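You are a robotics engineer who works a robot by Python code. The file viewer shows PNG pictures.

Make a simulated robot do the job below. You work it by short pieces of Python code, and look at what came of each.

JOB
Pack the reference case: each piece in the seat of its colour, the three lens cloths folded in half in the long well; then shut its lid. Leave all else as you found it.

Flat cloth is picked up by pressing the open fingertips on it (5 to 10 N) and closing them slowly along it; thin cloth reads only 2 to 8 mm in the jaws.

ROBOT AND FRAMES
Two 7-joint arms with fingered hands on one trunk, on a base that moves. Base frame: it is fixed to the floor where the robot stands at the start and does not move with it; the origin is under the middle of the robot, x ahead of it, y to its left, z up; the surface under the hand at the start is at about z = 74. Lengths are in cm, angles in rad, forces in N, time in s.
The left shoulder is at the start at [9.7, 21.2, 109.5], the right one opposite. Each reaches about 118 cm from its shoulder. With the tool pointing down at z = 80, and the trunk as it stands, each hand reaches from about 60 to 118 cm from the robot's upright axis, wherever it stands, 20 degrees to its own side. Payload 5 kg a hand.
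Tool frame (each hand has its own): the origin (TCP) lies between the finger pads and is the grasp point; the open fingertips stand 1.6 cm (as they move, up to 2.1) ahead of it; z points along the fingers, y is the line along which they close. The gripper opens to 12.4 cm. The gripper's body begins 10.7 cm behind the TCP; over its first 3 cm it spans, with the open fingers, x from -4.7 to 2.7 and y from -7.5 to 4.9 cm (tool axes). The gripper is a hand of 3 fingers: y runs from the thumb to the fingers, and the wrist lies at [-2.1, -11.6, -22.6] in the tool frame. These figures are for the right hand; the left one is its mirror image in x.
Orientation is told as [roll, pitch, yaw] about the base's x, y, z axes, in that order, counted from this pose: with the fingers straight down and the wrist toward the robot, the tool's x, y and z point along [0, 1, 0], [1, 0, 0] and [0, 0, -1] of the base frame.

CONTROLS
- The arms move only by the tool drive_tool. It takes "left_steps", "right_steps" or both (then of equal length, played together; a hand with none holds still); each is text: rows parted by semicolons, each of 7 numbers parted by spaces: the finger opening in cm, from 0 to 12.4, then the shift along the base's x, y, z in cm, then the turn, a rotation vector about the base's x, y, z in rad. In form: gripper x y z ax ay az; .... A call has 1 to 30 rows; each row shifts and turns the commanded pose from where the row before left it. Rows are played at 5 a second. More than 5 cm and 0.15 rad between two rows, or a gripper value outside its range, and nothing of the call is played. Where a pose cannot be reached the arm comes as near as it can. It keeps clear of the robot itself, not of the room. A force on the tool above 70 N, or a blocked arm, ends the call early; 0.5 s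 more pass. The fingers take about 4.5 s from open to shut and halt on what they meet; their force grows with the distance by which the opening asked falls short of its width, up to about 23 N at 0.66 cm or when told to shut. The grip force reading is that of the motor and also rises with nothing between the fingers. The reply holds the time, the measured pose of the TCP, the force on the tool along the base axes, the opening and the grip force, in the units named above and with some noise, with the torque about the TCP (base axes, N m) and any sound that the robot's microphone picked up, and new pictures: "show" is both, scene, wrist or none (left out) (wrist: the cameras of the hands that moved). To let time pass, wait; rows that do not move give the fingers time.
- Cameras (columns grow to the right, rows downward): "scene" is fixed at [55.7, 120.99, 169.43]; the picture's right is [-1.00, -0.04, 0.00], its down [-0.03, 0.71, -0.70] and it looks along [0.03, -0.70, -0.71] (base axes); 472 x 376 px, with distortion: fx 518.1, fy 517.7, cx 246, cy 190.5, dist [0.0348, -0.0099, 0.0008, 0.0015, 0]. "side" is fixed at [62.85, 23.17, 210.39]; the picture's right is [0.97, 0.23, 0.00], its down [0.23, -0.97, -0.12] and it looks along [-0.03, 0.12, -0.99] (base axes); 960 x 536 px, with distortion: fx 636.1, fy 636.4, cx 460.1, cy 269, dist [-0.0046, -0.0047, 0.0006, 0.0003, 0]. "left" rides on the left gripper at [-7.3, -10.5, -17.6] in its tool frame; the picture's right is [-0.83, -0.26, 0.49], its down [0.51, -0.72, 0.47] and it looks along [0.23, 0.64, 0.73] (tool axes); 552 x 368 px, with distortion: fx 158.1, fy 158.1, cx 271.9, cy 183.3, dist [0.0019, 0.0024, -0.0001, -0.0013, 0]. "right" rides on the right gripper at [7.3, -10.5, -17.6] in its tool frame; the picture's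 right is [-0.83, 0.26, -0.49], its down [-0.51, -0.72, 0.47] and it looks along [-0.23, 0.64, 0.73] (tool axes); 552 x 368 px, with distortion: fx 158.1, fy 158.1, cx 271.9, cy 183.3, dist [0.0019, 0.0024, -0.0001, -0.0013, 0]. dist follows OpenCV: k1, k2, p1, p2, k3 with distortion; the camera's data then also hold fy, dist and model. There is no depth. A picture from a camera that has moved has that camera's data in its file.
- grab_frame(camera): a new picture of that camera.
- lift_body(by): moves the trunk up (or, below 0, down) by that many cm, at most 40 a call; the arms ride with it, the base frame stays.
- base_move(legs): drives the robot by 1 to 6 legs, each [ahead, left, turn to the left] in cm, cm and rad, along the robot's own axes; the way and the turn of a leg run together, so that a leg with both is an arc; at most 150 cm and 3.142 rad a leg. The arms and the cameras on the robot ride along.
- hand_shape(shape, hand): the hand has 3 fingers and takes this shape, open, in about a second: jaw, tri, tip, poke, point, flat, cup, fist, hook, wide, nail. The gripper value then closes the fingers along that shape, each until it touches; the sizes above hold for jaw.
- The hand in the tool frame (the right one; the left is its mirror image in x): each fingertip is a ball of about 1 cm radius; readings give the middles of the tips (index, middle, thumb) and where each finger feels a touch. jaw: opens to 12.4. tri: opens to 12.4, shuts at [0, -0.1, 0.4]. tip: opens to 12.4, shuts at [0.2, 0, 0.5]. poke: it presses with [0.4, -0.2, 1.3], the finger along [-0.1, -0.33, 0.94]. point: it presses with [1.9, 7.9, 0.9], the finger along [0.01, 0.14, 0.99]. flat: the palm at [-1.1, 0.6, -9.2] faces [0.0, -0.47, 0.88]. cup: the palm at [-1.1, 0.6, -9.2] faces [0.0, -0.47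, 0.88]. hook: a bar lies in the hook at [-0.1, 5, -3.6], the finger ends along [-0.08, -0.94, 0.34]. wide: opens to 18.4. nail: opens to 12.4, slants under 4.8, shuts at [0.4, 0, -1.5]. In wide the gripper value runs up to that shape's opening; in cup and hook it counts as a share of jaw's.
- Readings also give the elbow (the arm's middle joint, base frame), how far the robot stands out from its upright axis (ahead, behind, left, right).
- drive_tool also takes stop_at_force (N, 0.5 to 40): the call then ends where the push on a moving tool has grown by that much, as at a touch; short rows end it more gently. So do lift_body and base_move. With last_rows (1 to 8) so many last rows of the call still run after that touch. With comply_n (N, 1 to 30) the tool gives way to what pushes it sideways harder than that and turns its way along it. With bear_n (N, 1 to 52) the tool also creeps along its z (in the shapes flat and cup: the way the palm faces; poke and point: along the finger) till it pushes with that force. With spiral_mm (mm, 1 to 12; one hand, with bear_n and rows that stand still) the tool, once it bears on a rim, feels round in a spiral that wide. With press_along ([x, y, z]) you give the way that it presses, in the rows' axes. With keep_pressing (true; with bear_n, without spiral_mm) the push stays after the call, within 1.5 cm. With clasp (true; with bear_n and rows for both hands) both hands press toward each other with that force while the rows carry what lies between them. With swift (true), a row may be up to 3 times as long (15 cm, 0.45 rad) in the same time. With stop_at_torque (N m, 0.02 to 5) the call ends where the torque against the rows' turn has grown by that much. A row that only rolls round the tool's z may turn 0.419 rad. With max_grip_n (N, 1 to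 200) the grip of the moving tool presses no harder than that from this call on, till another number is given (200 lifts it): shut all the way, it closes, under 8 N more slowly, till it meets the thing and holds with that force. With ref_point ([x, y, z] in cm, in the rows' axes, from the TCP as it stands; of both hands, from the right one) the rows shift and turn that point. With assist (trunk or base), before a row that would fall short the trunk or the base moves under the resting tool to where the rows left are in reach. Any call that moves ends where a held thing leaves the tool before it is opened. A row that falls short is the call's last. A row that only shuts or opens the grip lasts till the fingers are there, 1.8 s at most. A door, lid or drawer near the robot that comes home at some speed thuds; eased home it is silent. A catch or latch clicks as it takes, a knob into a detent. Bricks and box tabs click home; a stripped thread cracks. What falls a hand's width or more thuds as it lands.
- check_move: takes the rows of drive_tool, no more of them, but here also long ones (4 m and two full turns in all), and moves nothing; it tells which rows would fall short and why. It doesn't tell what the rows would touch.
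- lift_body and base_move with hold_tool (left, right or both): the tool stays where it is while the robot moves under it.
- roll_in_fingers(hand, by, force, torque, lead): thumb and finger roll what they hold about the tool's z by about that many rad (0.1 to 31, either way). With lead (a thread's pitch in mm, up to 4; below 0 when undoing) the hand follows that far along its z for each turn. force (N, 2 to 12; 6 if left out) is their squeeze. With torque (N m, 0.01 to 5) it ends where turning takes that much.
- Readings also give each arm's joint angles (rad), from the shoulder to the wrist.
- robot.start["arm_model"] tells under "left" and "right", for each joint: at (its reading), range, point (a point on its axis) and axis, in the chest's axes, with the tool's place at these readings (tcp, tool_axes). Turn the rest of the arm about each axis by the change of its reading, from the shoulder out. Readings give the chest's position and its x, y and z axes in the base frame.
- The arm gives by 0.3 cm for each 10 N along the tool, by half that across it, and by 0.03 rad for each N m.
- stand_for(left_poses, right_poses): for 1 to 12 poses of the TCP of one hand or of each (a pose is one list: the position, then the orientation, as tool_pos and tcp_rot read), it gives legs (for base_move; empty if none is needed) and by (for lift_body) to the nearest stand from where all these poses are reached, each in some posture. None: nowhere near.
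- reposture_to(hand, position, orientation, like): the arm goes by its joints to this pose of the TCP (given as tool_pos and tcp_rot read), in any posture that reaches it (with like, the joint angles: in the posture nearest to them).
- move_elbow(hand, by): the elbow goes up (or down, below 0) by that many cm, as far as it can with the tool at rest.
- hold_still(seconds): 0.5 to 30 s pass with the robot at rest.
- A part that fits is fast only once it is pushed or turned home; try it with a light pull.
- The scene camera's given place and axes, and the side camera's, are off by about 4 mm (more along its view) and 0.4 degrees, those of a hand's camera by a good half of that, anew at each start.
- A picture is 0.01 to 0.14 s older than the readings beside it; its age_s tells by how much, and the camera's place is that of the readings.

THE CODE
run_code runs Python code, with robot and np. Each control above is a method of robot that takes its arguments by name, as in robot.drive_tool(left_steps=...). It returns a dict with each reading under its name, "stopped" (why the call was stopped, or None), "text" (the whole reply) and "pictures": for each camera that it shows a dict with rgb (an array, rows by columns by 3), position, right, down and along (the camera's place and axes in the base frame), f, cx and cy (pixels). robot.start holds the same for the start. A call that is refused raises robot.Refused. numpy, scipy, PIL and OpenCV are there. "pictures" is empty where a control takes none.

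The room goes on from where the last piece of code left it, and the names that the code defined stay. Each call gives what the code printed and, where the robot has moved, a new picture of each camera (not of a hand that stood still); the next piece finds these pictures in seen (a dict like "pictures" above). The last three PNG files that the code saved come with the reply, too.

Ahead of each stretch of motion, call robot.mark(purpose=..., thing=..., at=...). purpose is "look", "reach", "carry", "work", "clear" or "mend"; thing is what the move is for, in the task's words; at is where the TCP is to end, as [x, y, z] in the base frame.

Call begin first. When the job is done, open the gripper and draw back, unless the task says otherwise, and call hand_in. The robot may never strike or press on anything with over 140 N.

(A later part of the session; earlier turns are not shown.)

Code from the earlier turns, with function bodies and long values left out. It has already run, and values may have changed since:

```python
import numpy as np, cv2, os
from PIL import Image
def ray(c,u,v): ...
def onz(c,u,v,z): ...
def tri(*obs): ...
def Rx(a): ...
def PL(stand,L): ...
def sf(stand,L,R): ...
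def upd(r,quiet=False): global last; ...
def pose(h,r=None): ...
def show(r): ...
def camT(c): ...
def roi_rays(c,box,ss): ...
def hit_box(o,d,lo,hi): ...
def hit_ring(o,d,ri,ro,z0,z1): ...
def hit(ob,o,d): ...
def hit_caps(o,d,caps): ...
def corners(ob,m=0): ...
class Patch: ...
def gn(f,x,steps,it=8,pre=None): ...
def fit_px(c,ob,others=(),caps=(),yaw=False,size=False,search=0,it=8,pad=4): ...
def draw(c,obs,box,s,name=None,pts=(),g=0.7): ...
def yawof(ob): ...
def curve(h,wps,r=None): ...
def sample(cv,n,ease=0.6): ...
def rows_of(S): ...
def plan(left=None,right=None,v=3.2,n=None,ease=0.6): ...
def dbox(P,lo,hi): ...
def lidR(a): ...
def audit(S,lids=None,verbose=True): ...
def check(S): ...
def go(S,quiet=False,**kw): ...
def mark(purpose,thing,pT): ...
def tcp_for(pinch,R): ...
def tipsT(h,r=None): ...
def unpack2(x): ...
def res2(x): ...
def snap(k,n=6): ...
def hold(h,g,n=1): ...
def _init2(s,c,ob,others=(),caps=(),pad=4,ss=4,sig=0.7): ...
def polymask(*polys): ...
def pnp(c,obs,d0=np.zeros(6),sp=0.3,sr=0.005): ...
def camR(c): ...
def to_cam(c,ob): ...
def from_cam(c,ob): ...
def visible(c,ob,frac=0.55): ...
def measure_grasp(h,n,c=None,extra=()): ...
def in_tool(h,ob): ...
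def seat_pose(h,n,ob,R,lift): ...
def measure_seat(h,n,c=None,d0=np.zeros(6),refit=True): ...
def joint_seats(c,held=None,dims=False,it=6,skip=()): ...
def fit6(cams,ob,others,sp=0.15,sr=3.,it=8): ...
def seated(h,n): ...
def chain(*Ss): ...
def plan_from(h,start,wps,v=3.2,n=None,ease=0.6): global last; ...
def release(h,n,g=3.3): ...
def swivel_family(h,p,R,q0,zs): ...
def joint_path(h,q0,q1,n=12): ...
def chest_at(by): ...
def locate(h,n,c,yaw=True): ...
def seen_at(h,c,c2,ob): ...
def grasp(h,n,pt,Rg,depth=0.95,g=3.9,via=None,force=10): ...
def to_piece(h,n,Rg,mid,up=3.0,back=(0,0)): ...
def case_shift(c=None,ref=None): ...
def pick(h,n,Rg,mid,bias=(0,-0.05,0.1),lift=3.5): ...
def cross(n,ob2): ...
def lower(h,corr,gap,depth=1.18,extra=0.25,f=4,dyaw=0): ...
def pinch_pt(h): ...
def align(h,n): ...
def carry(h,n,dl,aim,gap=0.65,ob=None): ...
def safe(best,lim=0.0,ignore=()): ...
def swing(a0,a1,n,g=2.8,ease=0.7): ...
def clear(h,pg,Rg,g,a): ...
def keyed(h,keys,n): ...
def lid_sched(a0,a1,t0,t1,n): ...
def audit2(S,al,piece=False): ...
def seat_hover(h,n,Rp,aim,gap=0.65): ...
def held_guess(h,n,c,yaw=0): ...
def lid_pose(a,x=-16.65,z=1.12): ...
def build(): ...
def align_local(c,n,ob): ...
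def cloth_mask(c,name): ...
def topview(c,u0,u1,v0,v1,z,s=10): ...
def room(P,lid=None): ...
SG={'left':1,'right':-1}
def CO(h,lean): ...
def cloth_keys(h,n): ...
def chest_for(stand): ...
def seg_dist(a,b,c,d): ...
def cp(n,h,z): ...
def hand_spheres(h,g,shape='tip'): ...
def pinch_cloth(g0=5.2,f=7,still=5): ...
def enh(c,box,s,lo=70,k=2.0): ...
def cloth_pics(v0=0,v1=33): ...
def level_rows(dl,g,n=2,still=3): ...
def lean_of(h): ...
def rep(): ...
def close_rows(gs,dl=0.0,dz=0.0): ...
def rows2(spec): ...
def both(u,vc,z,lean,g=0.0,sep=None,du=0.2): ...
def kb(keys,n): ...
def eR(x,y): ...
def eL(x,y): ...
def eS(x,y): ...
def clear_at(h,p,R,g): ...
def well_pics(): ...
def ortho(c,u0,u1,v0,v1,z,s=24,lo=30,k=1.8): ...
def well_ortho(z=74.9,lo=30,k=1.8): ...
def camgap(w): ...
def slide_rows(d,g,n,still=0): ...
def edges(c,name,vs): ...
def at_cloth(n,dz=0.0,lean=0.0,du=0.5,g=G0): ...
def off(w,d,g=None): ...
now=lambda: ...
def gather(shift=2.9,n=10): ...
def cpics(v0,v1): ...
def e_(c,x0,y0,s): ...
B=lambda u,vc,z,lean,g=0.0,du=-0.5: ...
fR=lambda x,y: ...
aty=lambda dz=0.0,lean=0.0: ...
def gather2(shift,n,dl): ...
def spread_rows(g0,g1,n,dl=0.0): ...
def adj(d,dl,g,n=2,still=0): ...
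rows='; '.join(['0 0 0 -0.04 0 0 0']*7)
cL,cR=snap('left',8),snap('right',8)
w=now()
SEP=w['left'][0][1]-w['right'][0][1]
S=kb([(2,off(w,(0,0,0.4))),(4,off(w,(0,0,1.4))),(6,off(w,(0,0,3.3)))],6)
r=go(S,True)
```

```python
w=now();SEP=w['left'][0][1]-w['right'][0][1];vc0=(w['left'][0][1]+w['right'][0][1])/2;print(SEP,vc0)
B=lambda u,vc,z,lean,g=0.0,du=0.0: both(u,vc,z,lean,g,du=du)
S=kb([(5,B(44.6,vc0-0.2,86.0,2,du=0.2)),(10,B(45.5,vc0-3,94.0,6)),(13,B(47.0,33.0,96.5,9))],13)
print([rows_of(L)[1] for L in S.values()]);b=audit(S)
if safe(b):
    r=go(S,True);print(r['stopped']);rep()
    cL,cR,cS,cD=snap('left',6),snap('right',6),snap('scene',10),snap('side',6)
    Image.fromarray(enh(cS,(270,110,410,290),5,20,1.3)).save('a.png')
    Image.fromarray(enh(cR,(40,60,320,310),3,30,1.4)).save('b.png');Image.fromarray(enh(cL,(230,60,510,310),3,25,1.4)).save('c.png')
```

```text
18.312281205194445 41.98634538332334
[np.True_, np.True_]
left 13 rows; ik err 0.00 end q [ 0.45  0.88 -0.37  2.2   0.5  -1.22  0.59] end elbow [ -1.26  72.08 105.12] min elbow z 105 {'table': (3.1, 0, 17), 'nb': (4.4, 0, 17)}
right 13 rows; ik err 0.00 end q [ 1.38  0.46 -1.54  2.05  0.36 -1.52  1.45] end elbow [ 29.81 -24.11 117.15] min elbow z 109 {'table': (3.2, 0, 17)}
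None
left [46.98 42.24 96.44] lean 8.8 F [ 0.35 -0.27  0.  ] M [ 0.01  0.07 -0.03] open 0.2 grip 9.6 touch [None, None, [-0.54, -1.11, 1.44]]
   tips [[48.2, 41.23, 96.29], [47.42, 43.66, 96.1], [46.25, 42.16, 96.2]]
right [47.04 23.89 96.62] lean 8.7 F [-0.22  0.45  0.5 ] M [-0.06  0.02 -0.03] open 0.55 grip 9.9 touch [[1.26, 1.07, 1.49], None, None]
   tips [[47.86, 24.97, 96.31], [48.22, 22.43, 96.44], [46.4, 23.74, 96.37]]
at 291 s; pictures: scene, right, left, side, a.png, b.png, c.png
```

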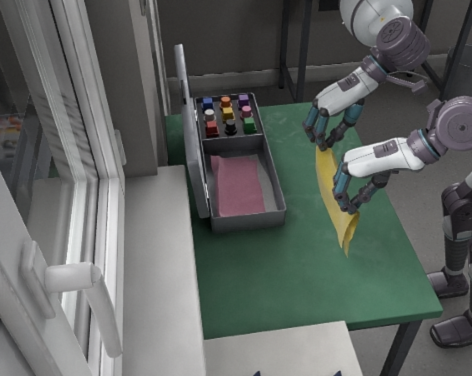

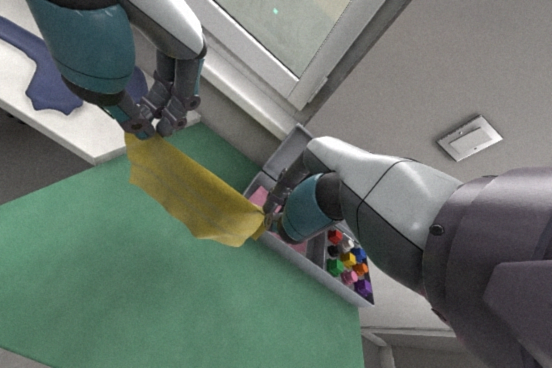

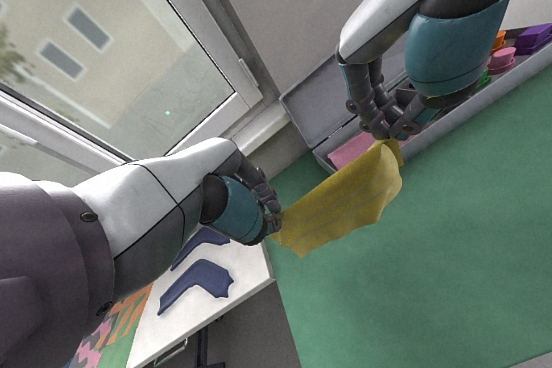

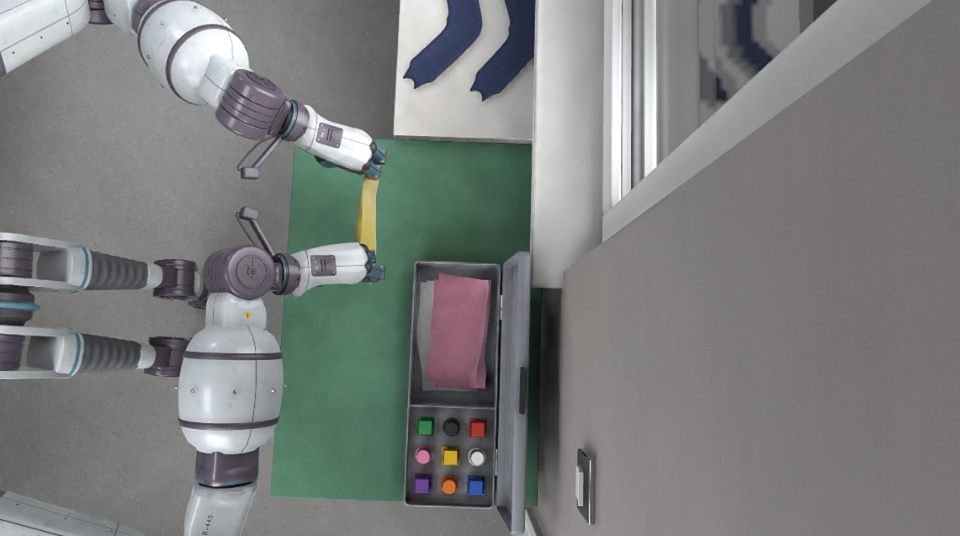

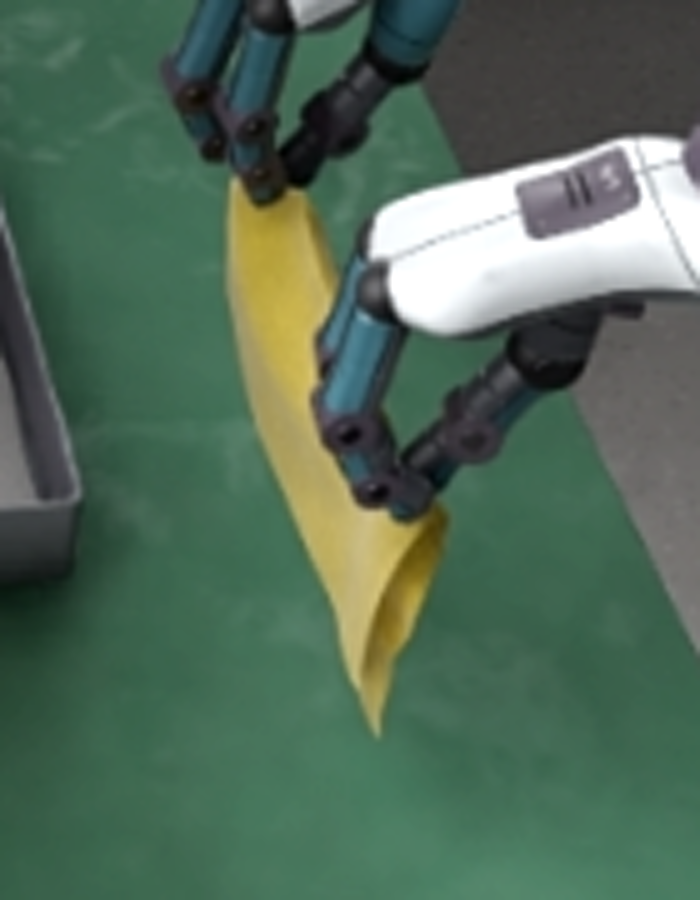

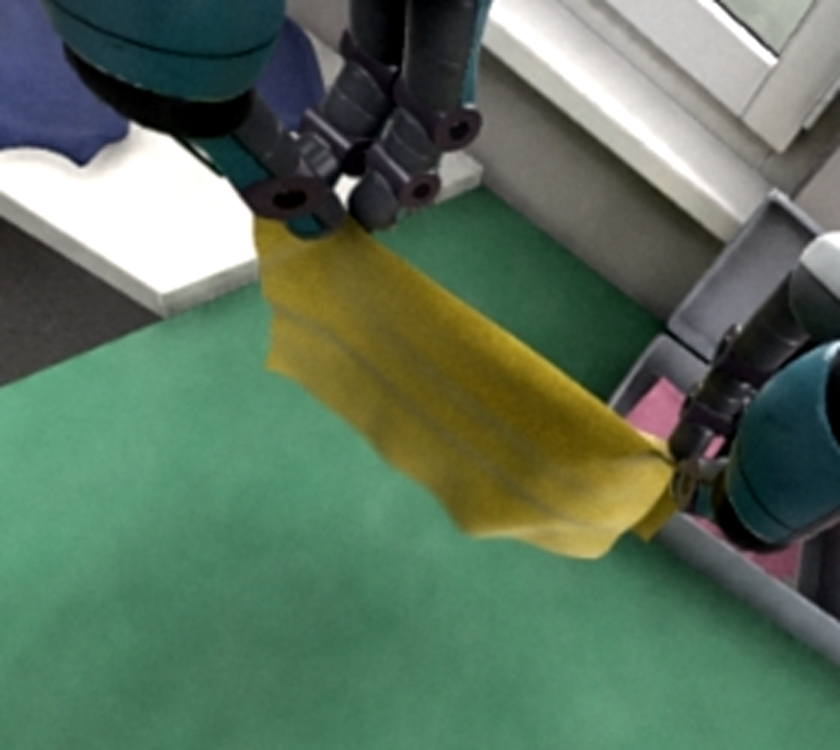

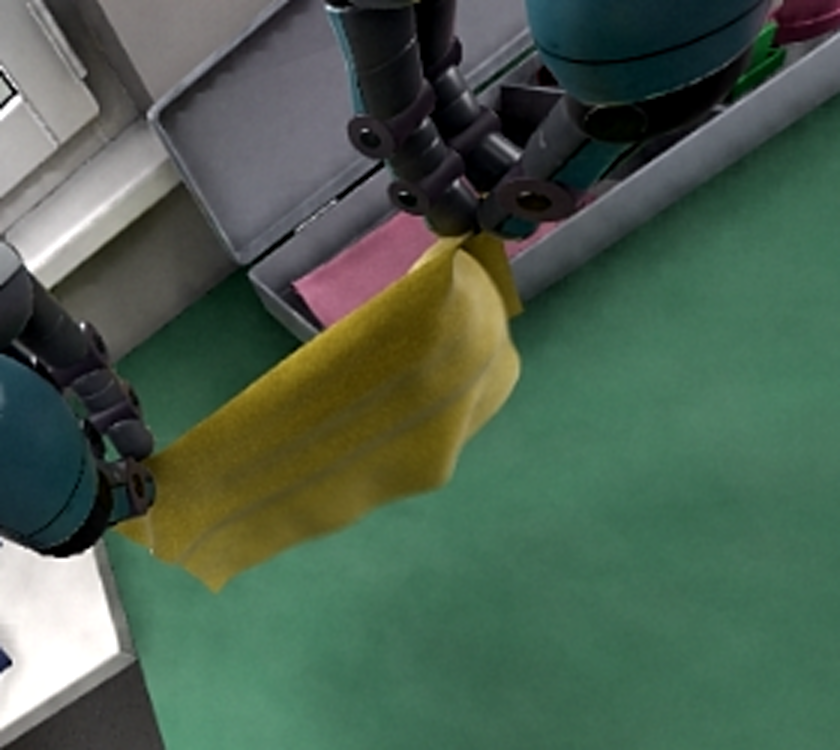

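```python
fS,fR,fL=e_(cS,270,110,5),e_(cR,40,60,3),e_(cL,230,60,3)
print('near-left',tri(fS(378,740),fR(267,368),fL(217,592)))
print('kink',tri(fR(468,534),fL(447,484)))
print('near-right?',tri(fR(598,557),fL(520,372)))
print('far-right',tri(fR(648,542),fL(522,312)))
o,d=ray(*fS(362,688))
for v in (43,44,45): print('far-left',o+d*(v-o[1])/d[1])
Image.fromarray(enh(cS,(305,130,375,265),8,30,1.5)).save('a.png')
Image.fromarray(np.hstack([enh(cR,(170,170,290,270),7,30,1.6),enh(cL,(330,125,430,225),7,25,1.6)])).save('b.png')
Image.fromarray(enh(cD,(330,150,410,290),6,30,1.3)).save('c.png')
```

```text
near-left (array([46.93, 44.86, 82.1 ]), [0.16, 0.22, 0.18])
kink (array([43.96, 30.4 , 84.85]), [0.21, 0.21])
near-right? (array([46.42, 23.73, 85.63]), [0.26, 0.26])
far-right (array([47.95, 21.92, 87.57]), [0.18, 0.18])
far-left [47.42 43.   83.43]
far-left [47.89 44.   84.75]
far-left [48.36 45.   86.08]
at 291 s; pictures: a.png, b.png, c.png
```

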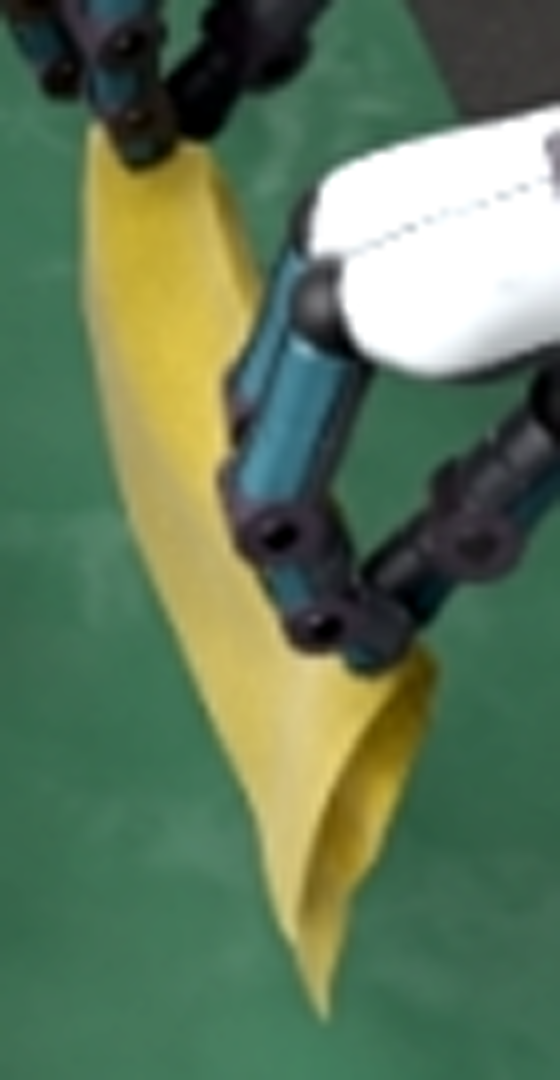

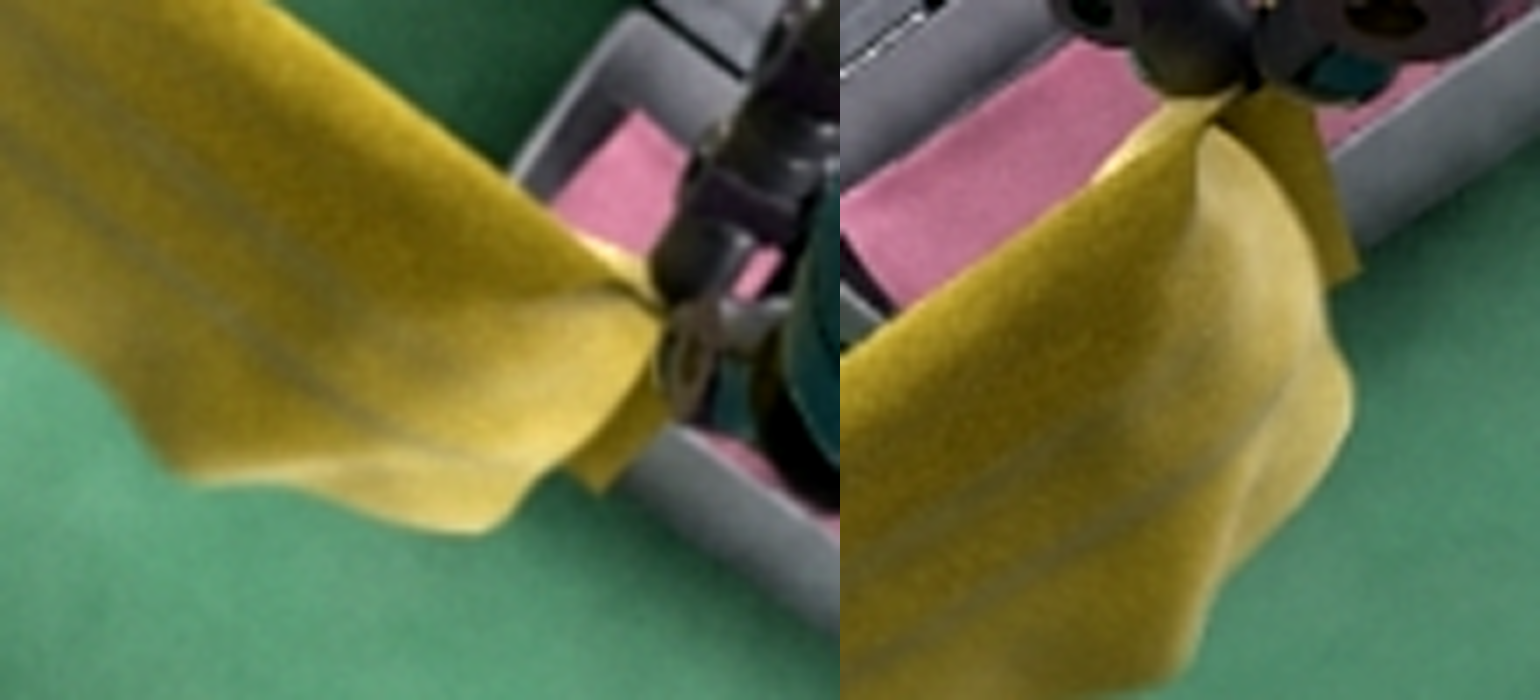

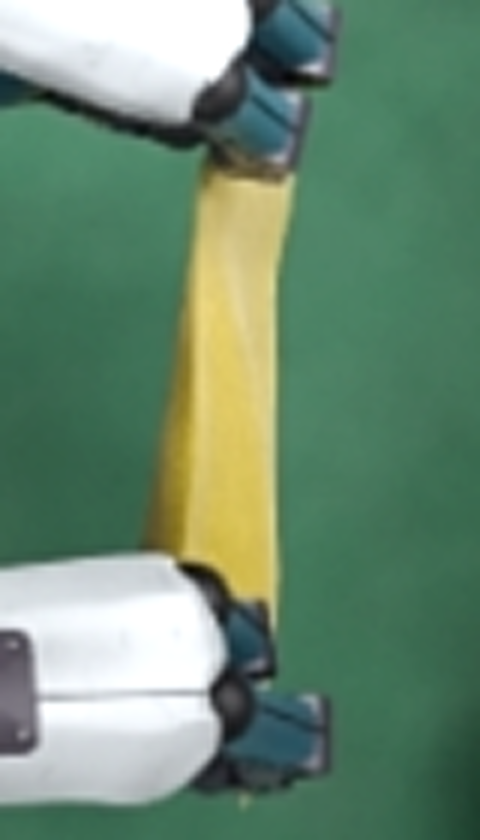

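```python
def BT(u,vc,z,lean,g=0.0,du=0.0,dz=0.0):
    w=both(u,vc,z,lean,g,du=du)
    return {h:(w[h][0]+[0,0,SG[h]*dz],w[h][1],w[h][2]) for h in w}
S=kb([(5,BT(49.0,21.0,94.5,8)),(9,BT(52.0,13.2,92.2,6,dz=0.2)),(12,BT(55.0,12.7,91.9,5,dz=0.2)),(16,BT(57.3,12.7,91.9,4,dz=0.2))],16)
print([rows_of(L)[1] for L in S.values()]);b=audit(S)
def rim_pics():
    cD=snap('side',6);tv,U,Vv=topview(cD,46,72,-5,31,78.0,s=18)
    Image.fromarray(np.clip((tv.astype(float)-30)*1.4,0,255).astype(np.uint8)).save('a.png')
    Image.fromarray(np.hstack([enh(snap('left',4),(230,90,480,340),3,20,1.4),enh(snap('right',4),(60,70,310,320),3,25,1.4)])).save('b.png')
    Image.fromarray(enh(snap('scene',8),(215,95,335,240),7,15,1.4)).save('c.png')
if safe(b):
    mark('mend','yellow lens cloth',[57.5,21.9,82])
    r=go(S,True);print(r['stopped']);rep();rim_pics()
```

```text
[np.True_, np.True_]
left 16 rows; ik err 0.00 end q [ 0.77  0.42 -0.66  1.87  0.28 -1.41  0.6 ] end elbow [13.98 53.6  98.27] min elbow z 97 {}
right 16 rows; ik err 0.00 end q [ 1.4   0.8  -1.54  1.89  0.55 -1.08  1.2 ] end elbow [ 22.5  -37.77 121.3 ] min elbow z 117 {}
None
left [57.32 21.77 92.08] lean 4.2 F [ 0.51 -0.51  0.  ] M [ 0.01  0.09 -0.01] open 0.2 grip 10.3 touch [None, None, [-0.54, -1.11, 1.44]]
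   tips [[58.5, 20.75, 91.83], [57.73, 23.19, 91.71], [56.57, 21.7, 91.9]]
right [57.26  3.51 91.55] lean 4.4 F [-1.08  1.23  0.4 ] M [-0.12 -0.12 -0.11] open 0.55 grip 9.8 touch [[1.26, 1.07, 1.49], None, None]
   tips [[58.06, 4.59, 91.18], [58.42, 2.06, 91.29], [56.6, 3.37, 91.35]]
at 295 s; pictures: scene, right, left, side, a.png, b.png, c.png
```

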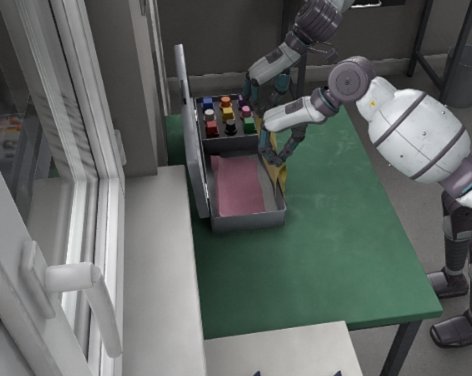

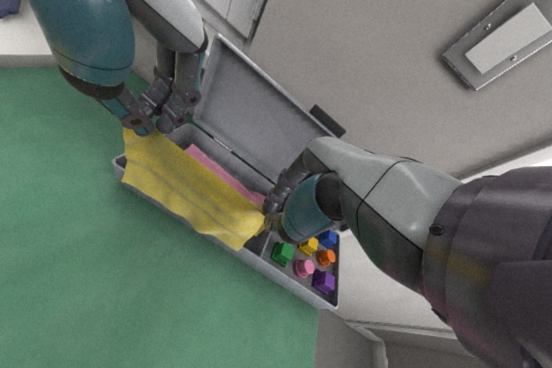

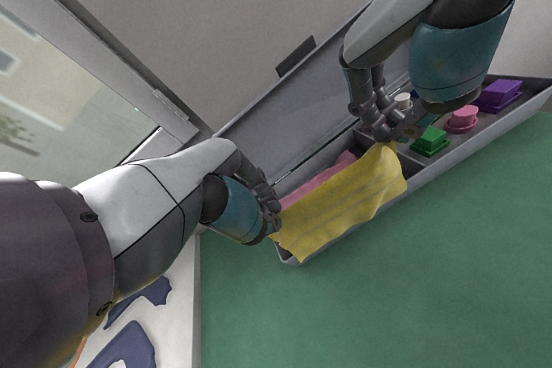

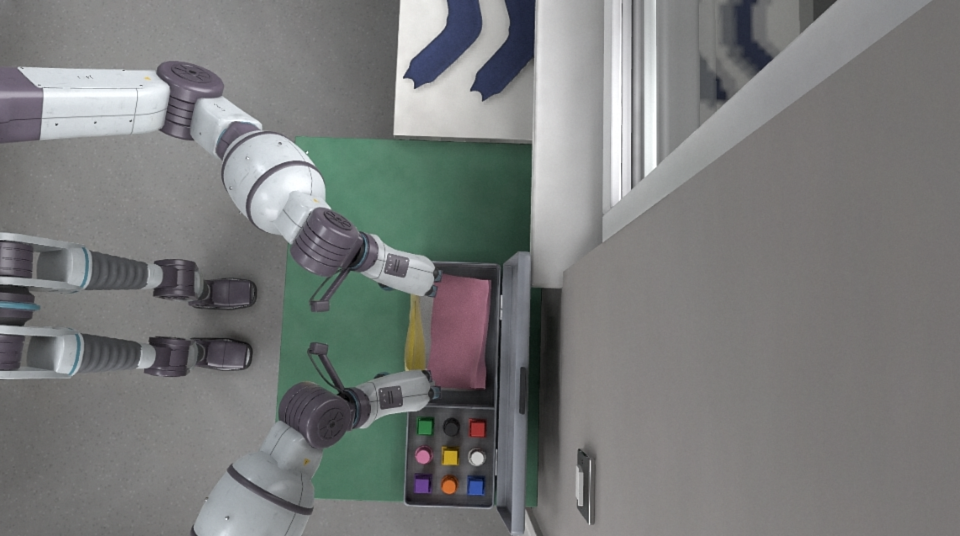

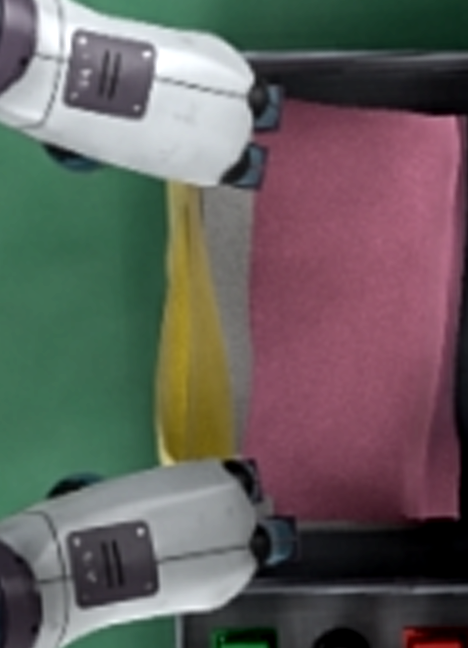

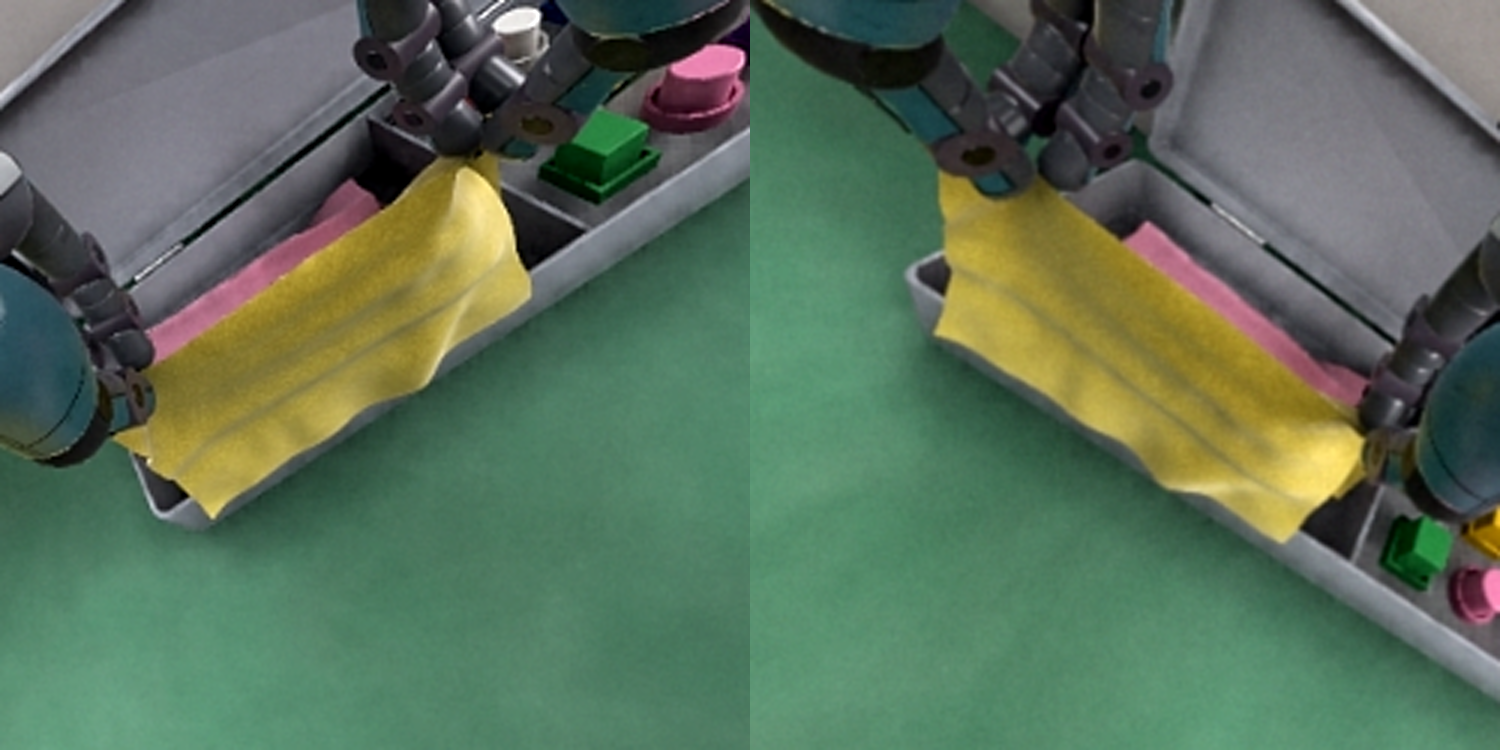

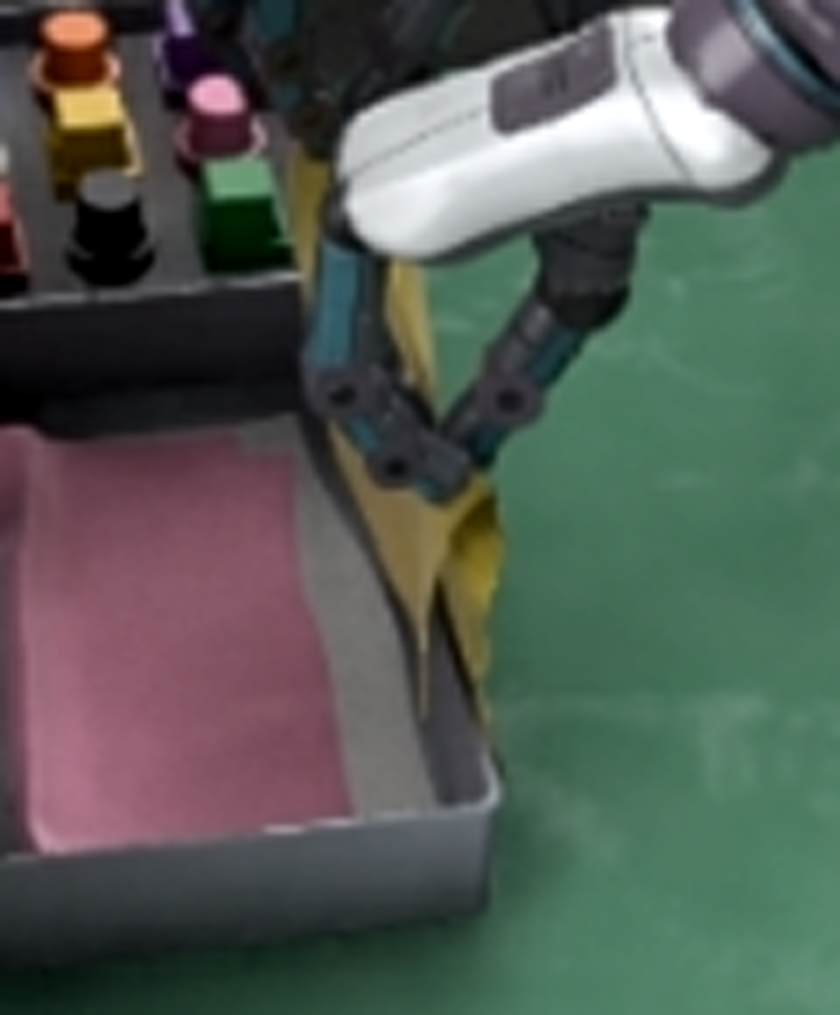

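```python
cL,cR,cS=snap('left',4),snap('right',4),snap('scene',6)
fL=e_(cL,230,90,3);fR_=e_(cR,60,70,3);fR=lambda x,y:fR_(x-750,y);fS=e_(cS,215,95,7)
def onu(o_,u): 
    o,d=ray(*o_);return (o+d*(u-o[0])/d[0]).round(2)
print('near-left',tri(fL(213,518),fR(935,335)),onu(fL(213,518),56.1),onu(fR(935,335),56.1))
print('near-right',tri(fL(530,297),fR(1287,543)),onu(fL(530,297),56.1),onu(fR(1287,543),56.1))
print('kink',tri(fL(428,386),fR(1168,489)))
o,d=ray(*fS(425,722))
for v in (23.5,24,24.5,25): print('far-left',o+d*(v-o[1])/d[1])
print('case corner',tri(fL(157,515),fR(908,272),fS(497,797)),tri(fL(157,515),fR(908,272)))
```

```text
near-left (array([55.02, 24.69, 78.79]), [0.03, 0.03]) [56.1  25.62 75.56] [56.1  26.24 75.87]
near-right (array([55.56,  2.72, 79.36]), [0.29, 0.29]) [56.1   1.76 77.  ] [56.1   2.52 78.76]
kink (array([54.31, 10.17, 80.02]), [0.19, 0.19])
far-left [57.84 23.5  80.19]
far-left [57.95 24.   80.72]
far-left [58.07 24.5  81.25]
far-left [58.19 25.   81.78]
case corner (array([56.29, 27.42, 80.41]), [0.1, 0.05, 0.15]) (array([56.32, 27.34, 80.51]), [0.02, 0.02])
at 295 s; pictures: none, as the robot has not moved
```

```python
wf=BT(57.55,12.7,82.1,3,du=-0.25,dz=-0.22)
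S=kb([(3,BT(57.0,12.7,89.4,4,dz=0.1)),(5,BT(56.5,12.7,87.2,3)),(9,BT(56.5,12.7,83.6,3,dz=-0.15)),(12,wf)],12)
b=audit(S)
if safe(b):
    r=go(S,True);print(r['stopped']);rep();rim_pics()
```

```text
left 12 rows; ik err 0.00 end q [ 0.68  0.4  -0.69  1.73  0.21 -1.23  0.6 ] end elbow [10.84 52.72 95.92] min elbow z 96 {'case': (0.5, 12, 10)}
right 12 rows; ik err 0.00 end q [ 1.3   0.74 -1.57  1.75  0.46 -0.97  1.23] end elbow [ 22.42 -35.75 117.15] min elbow z 117 {'case': (0.9, 12, 10)}
None
left [57.32 21.8  81.96] lean 2.9 F [ 0.43 -0.39  0.1 ] M [-0.01  0.07 -0.01] open 0.2 grip 10.4 touch [None, None, [-0.54, -1.11, 1.44]]
   tips [[58.51, 20.8, 81.67], [57.72, 23.23, 81.59], [56.57, 21.72, 81.79]]
right [57.78  3.55 82.38] lean 3.0 F [-0.51  0.51  0.4 ] M [-0.03 -0.05 -0.03] open 0.55 grip 9.8 touch [[1.26, 1.07, 1.49], None, None]
   tips [[58.57, 4.62, 81.99], [58.93, 2.09, 82.09], [57.11, 3.4, 82.19]]
at 298 s; pictures: scene, right, left, side, a.png, b.png, c.png
```

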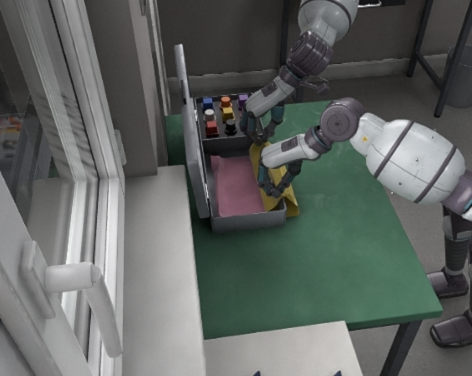

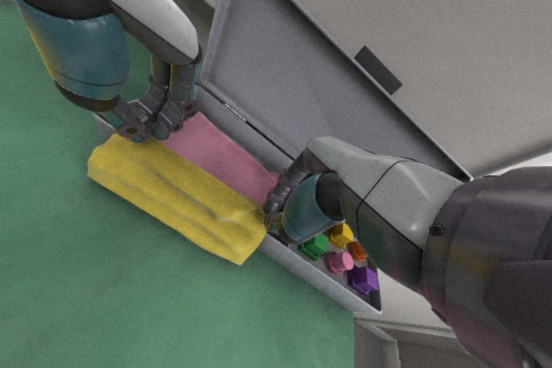

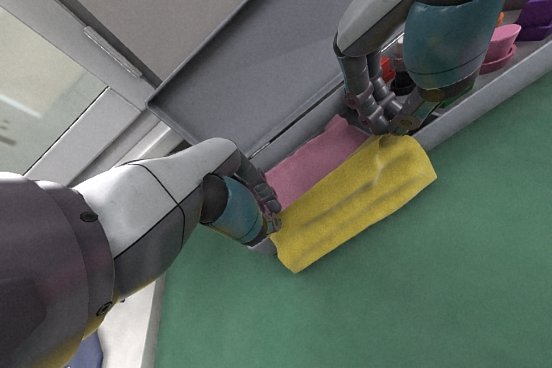

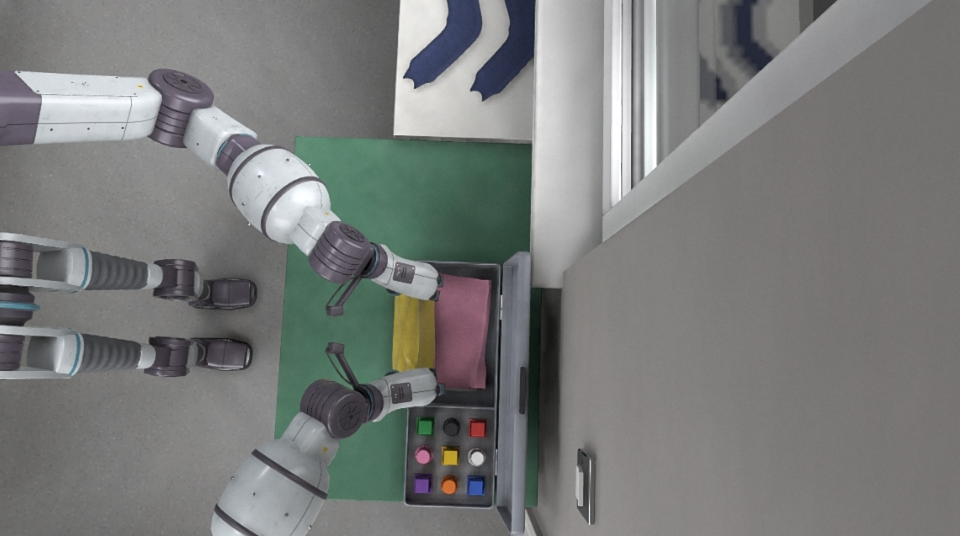

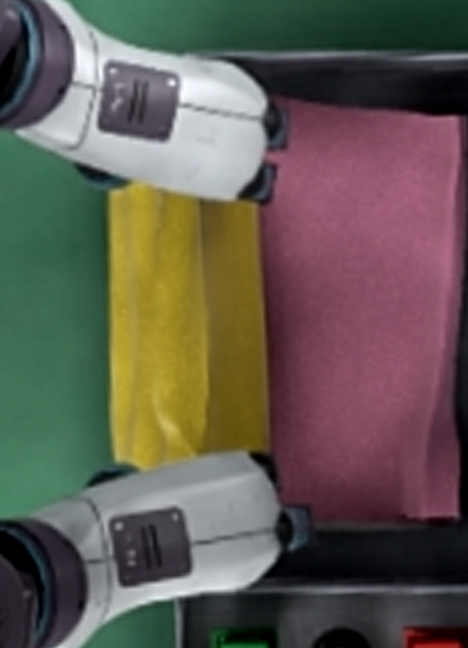

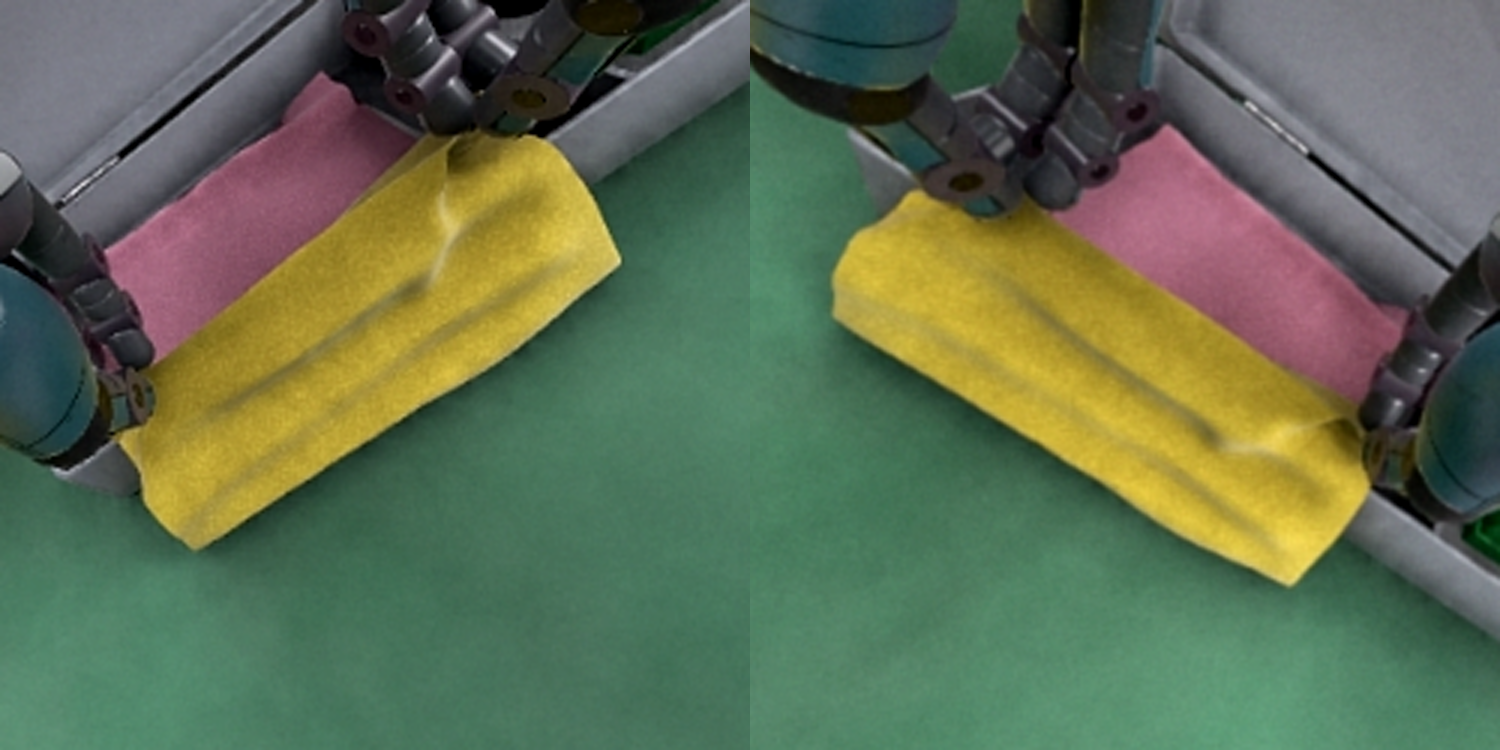

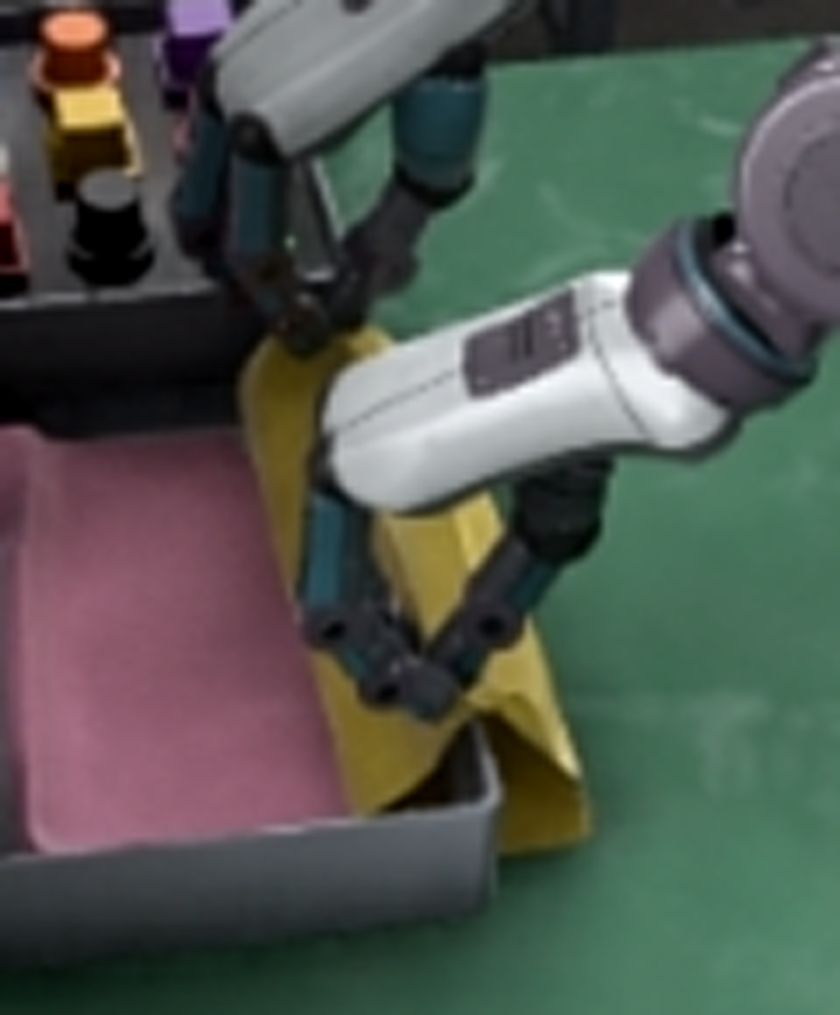

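```python
cL,cR,cS,cD=snap('left',6),snap('right',6),snap('scene',16),snap('side',6)
Image.fromarray(enh(cS,(255,175,310,225),18,15,1.5)).save('a.png')
fS=e_(cS,215,95,7)
for p in [(470,712),(583,783),(590,835),(500,855),(440,755),(380,810)]:
    o,d=ray(*fS(*p));print(p,(o+d*(25.0-o[1])/d[1]).round(2),onz(*fS(*p),74.3).round(2))
Image.fromarray(np.hstack([enh(cR,(75,110,185,210),7,30,1.5),enh(cL,(345,100,455,200),7,25,1.5)])).save('b.png')
```

```text
(470, 712) [56.66 25.   82.03] [54.78 17.66 74.3 ]
(583, 783) [52.46 25.   77.86] [51.47 21.77 74.3 ]
(590, 835) [52.01 25.   75.11] [51.79 24.29 74.3 ]
(500, 855) [55.21 25.   74.59] [55.14 24.74 74.3 ]
(440, 755) [57.6  25.   80.07] [56.29 19.64 74.3 ]
(380, 810) [59.6  25.   77.64] [58.93 21.98 74.3 ]
at 298 s; pictures: a.png, b.png
```

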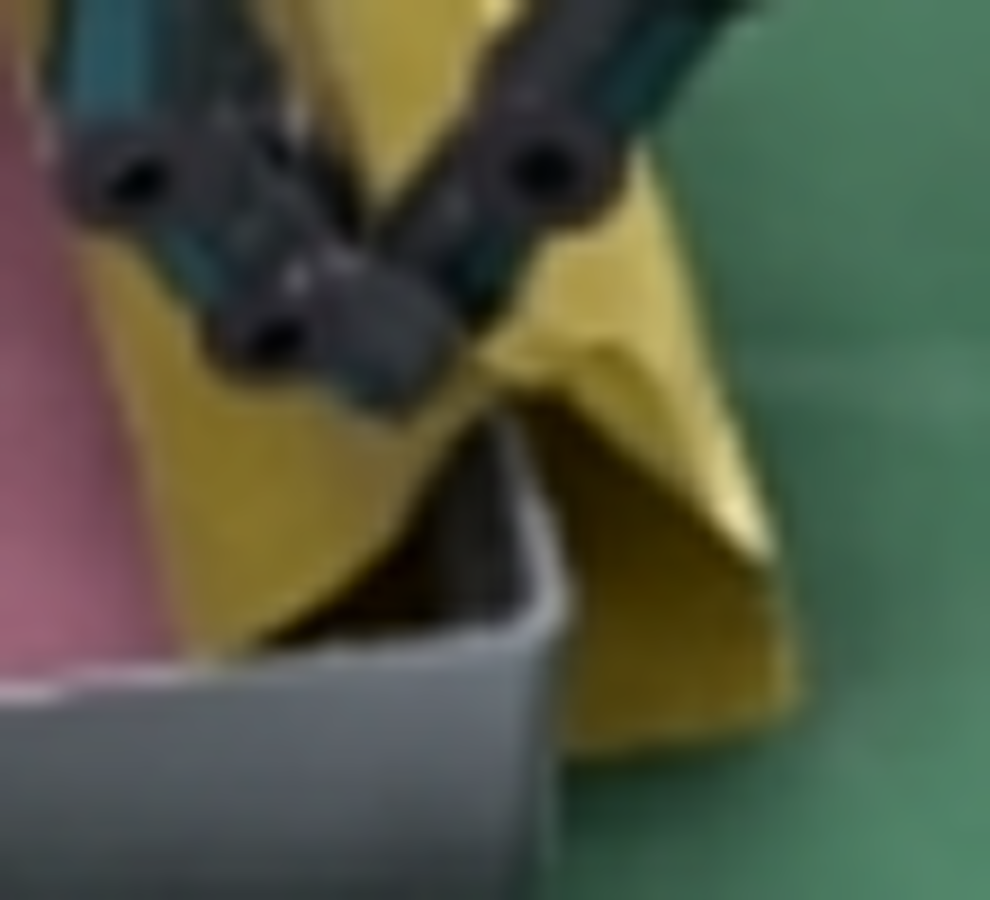

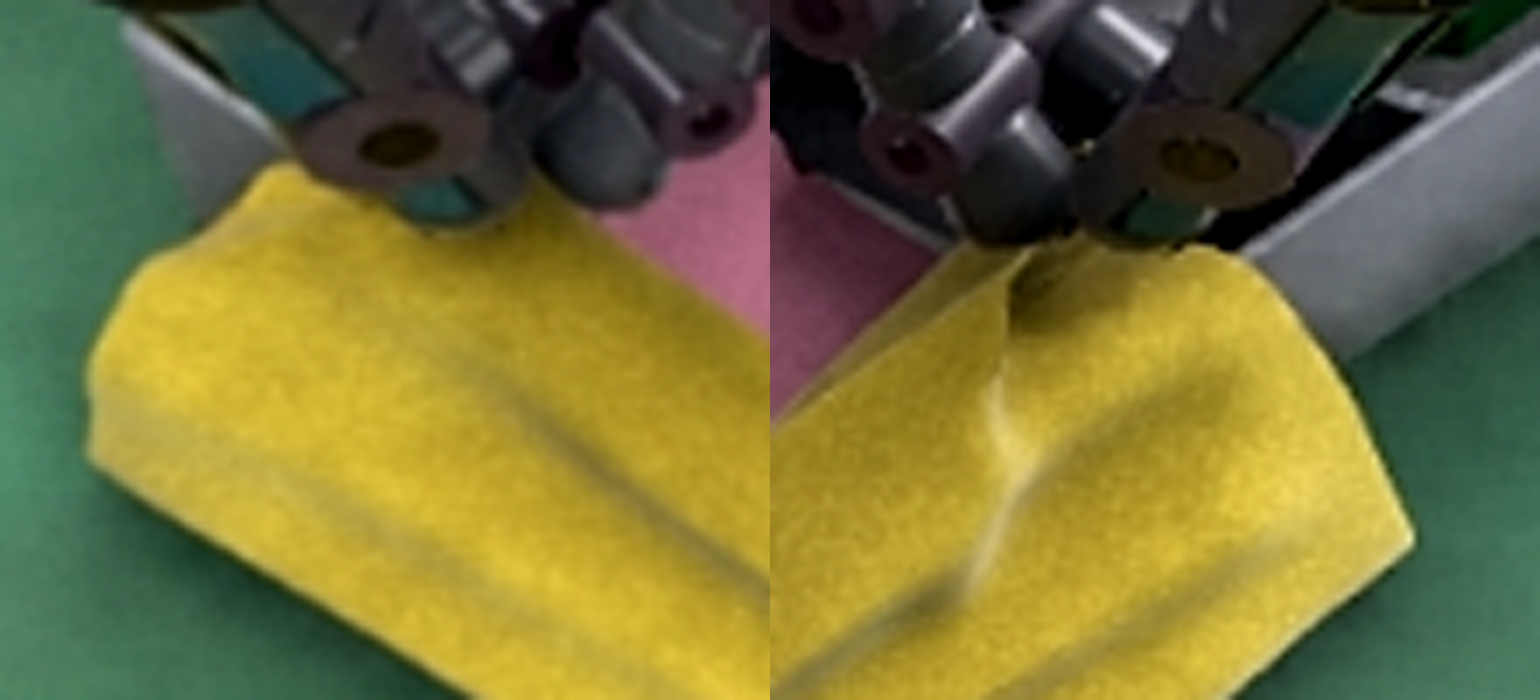

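```python
w=now()
S=kb([(3,{h:(w[h][0]+[-0.1,0,0.1],w[h][1],1.5) for h in w}),(6,BT(56.6,12.7,82.0,1.5,3.0)),(7,BT(56.5,12.7,81.5,1.2,3.2)),(10,BT(56.5,12.7,79.35,1,3.2,dz=-0.1))],10)
b=audit(S)
if safe(b):
    mark('mend','yellow lens cloth',[56.5,21.9,79.3])
    r=go(S,True);print(r['stopped']);rep();rim_pics()
```

```text
left 10 rows; ik err 0.00 end q [ 0.67  0.4  -0.7   1.7   0.22 -1.22  0.59] end elbow [10.26 52.49 95.55] min elbow z 96 {'table': (3.6, 10, 17), 'case': (0.6, 1, 10)}
right 10 rows; ik err 0.00 end q [ 1.27  0.73 -1.58  1.73  0.46 -0.96  1.22] end elbow [ 22.02 -35.38 115.88] min elbow z 116 {'table': (3.8, 10, 17), 'case': (1.0, 1, 10)}
None
left [56.5  21.97 79.24] lean 1.1 F [ 0.61 -0.02  0.5 ] M [0.03 0.14 0.01] open 3.37 grip 0.0 touch [None, None, [-0.54, -1.11, 1.44]]
   tips [[59.01, 20.72, 78.81], [59.3, 23.09, 78.86], [53.87, 22.47, 78.94]]
right [56.54  3.51 79.52] lean 1.2 F [-0.92 -0.02  0.7 ] M [-0.02 -0.09 -0.03] open 3.2 grip 0.0 touch [[1.26, 1.07, 1.49], None, None]
   tips [[59.02, 4.65, 79.09], [59.3, 2.28, 79.06], [53.82, 3.04, 79.12]]
at 301 s; pictures: scene, right, left, side, a.png, b.png, c.png
```

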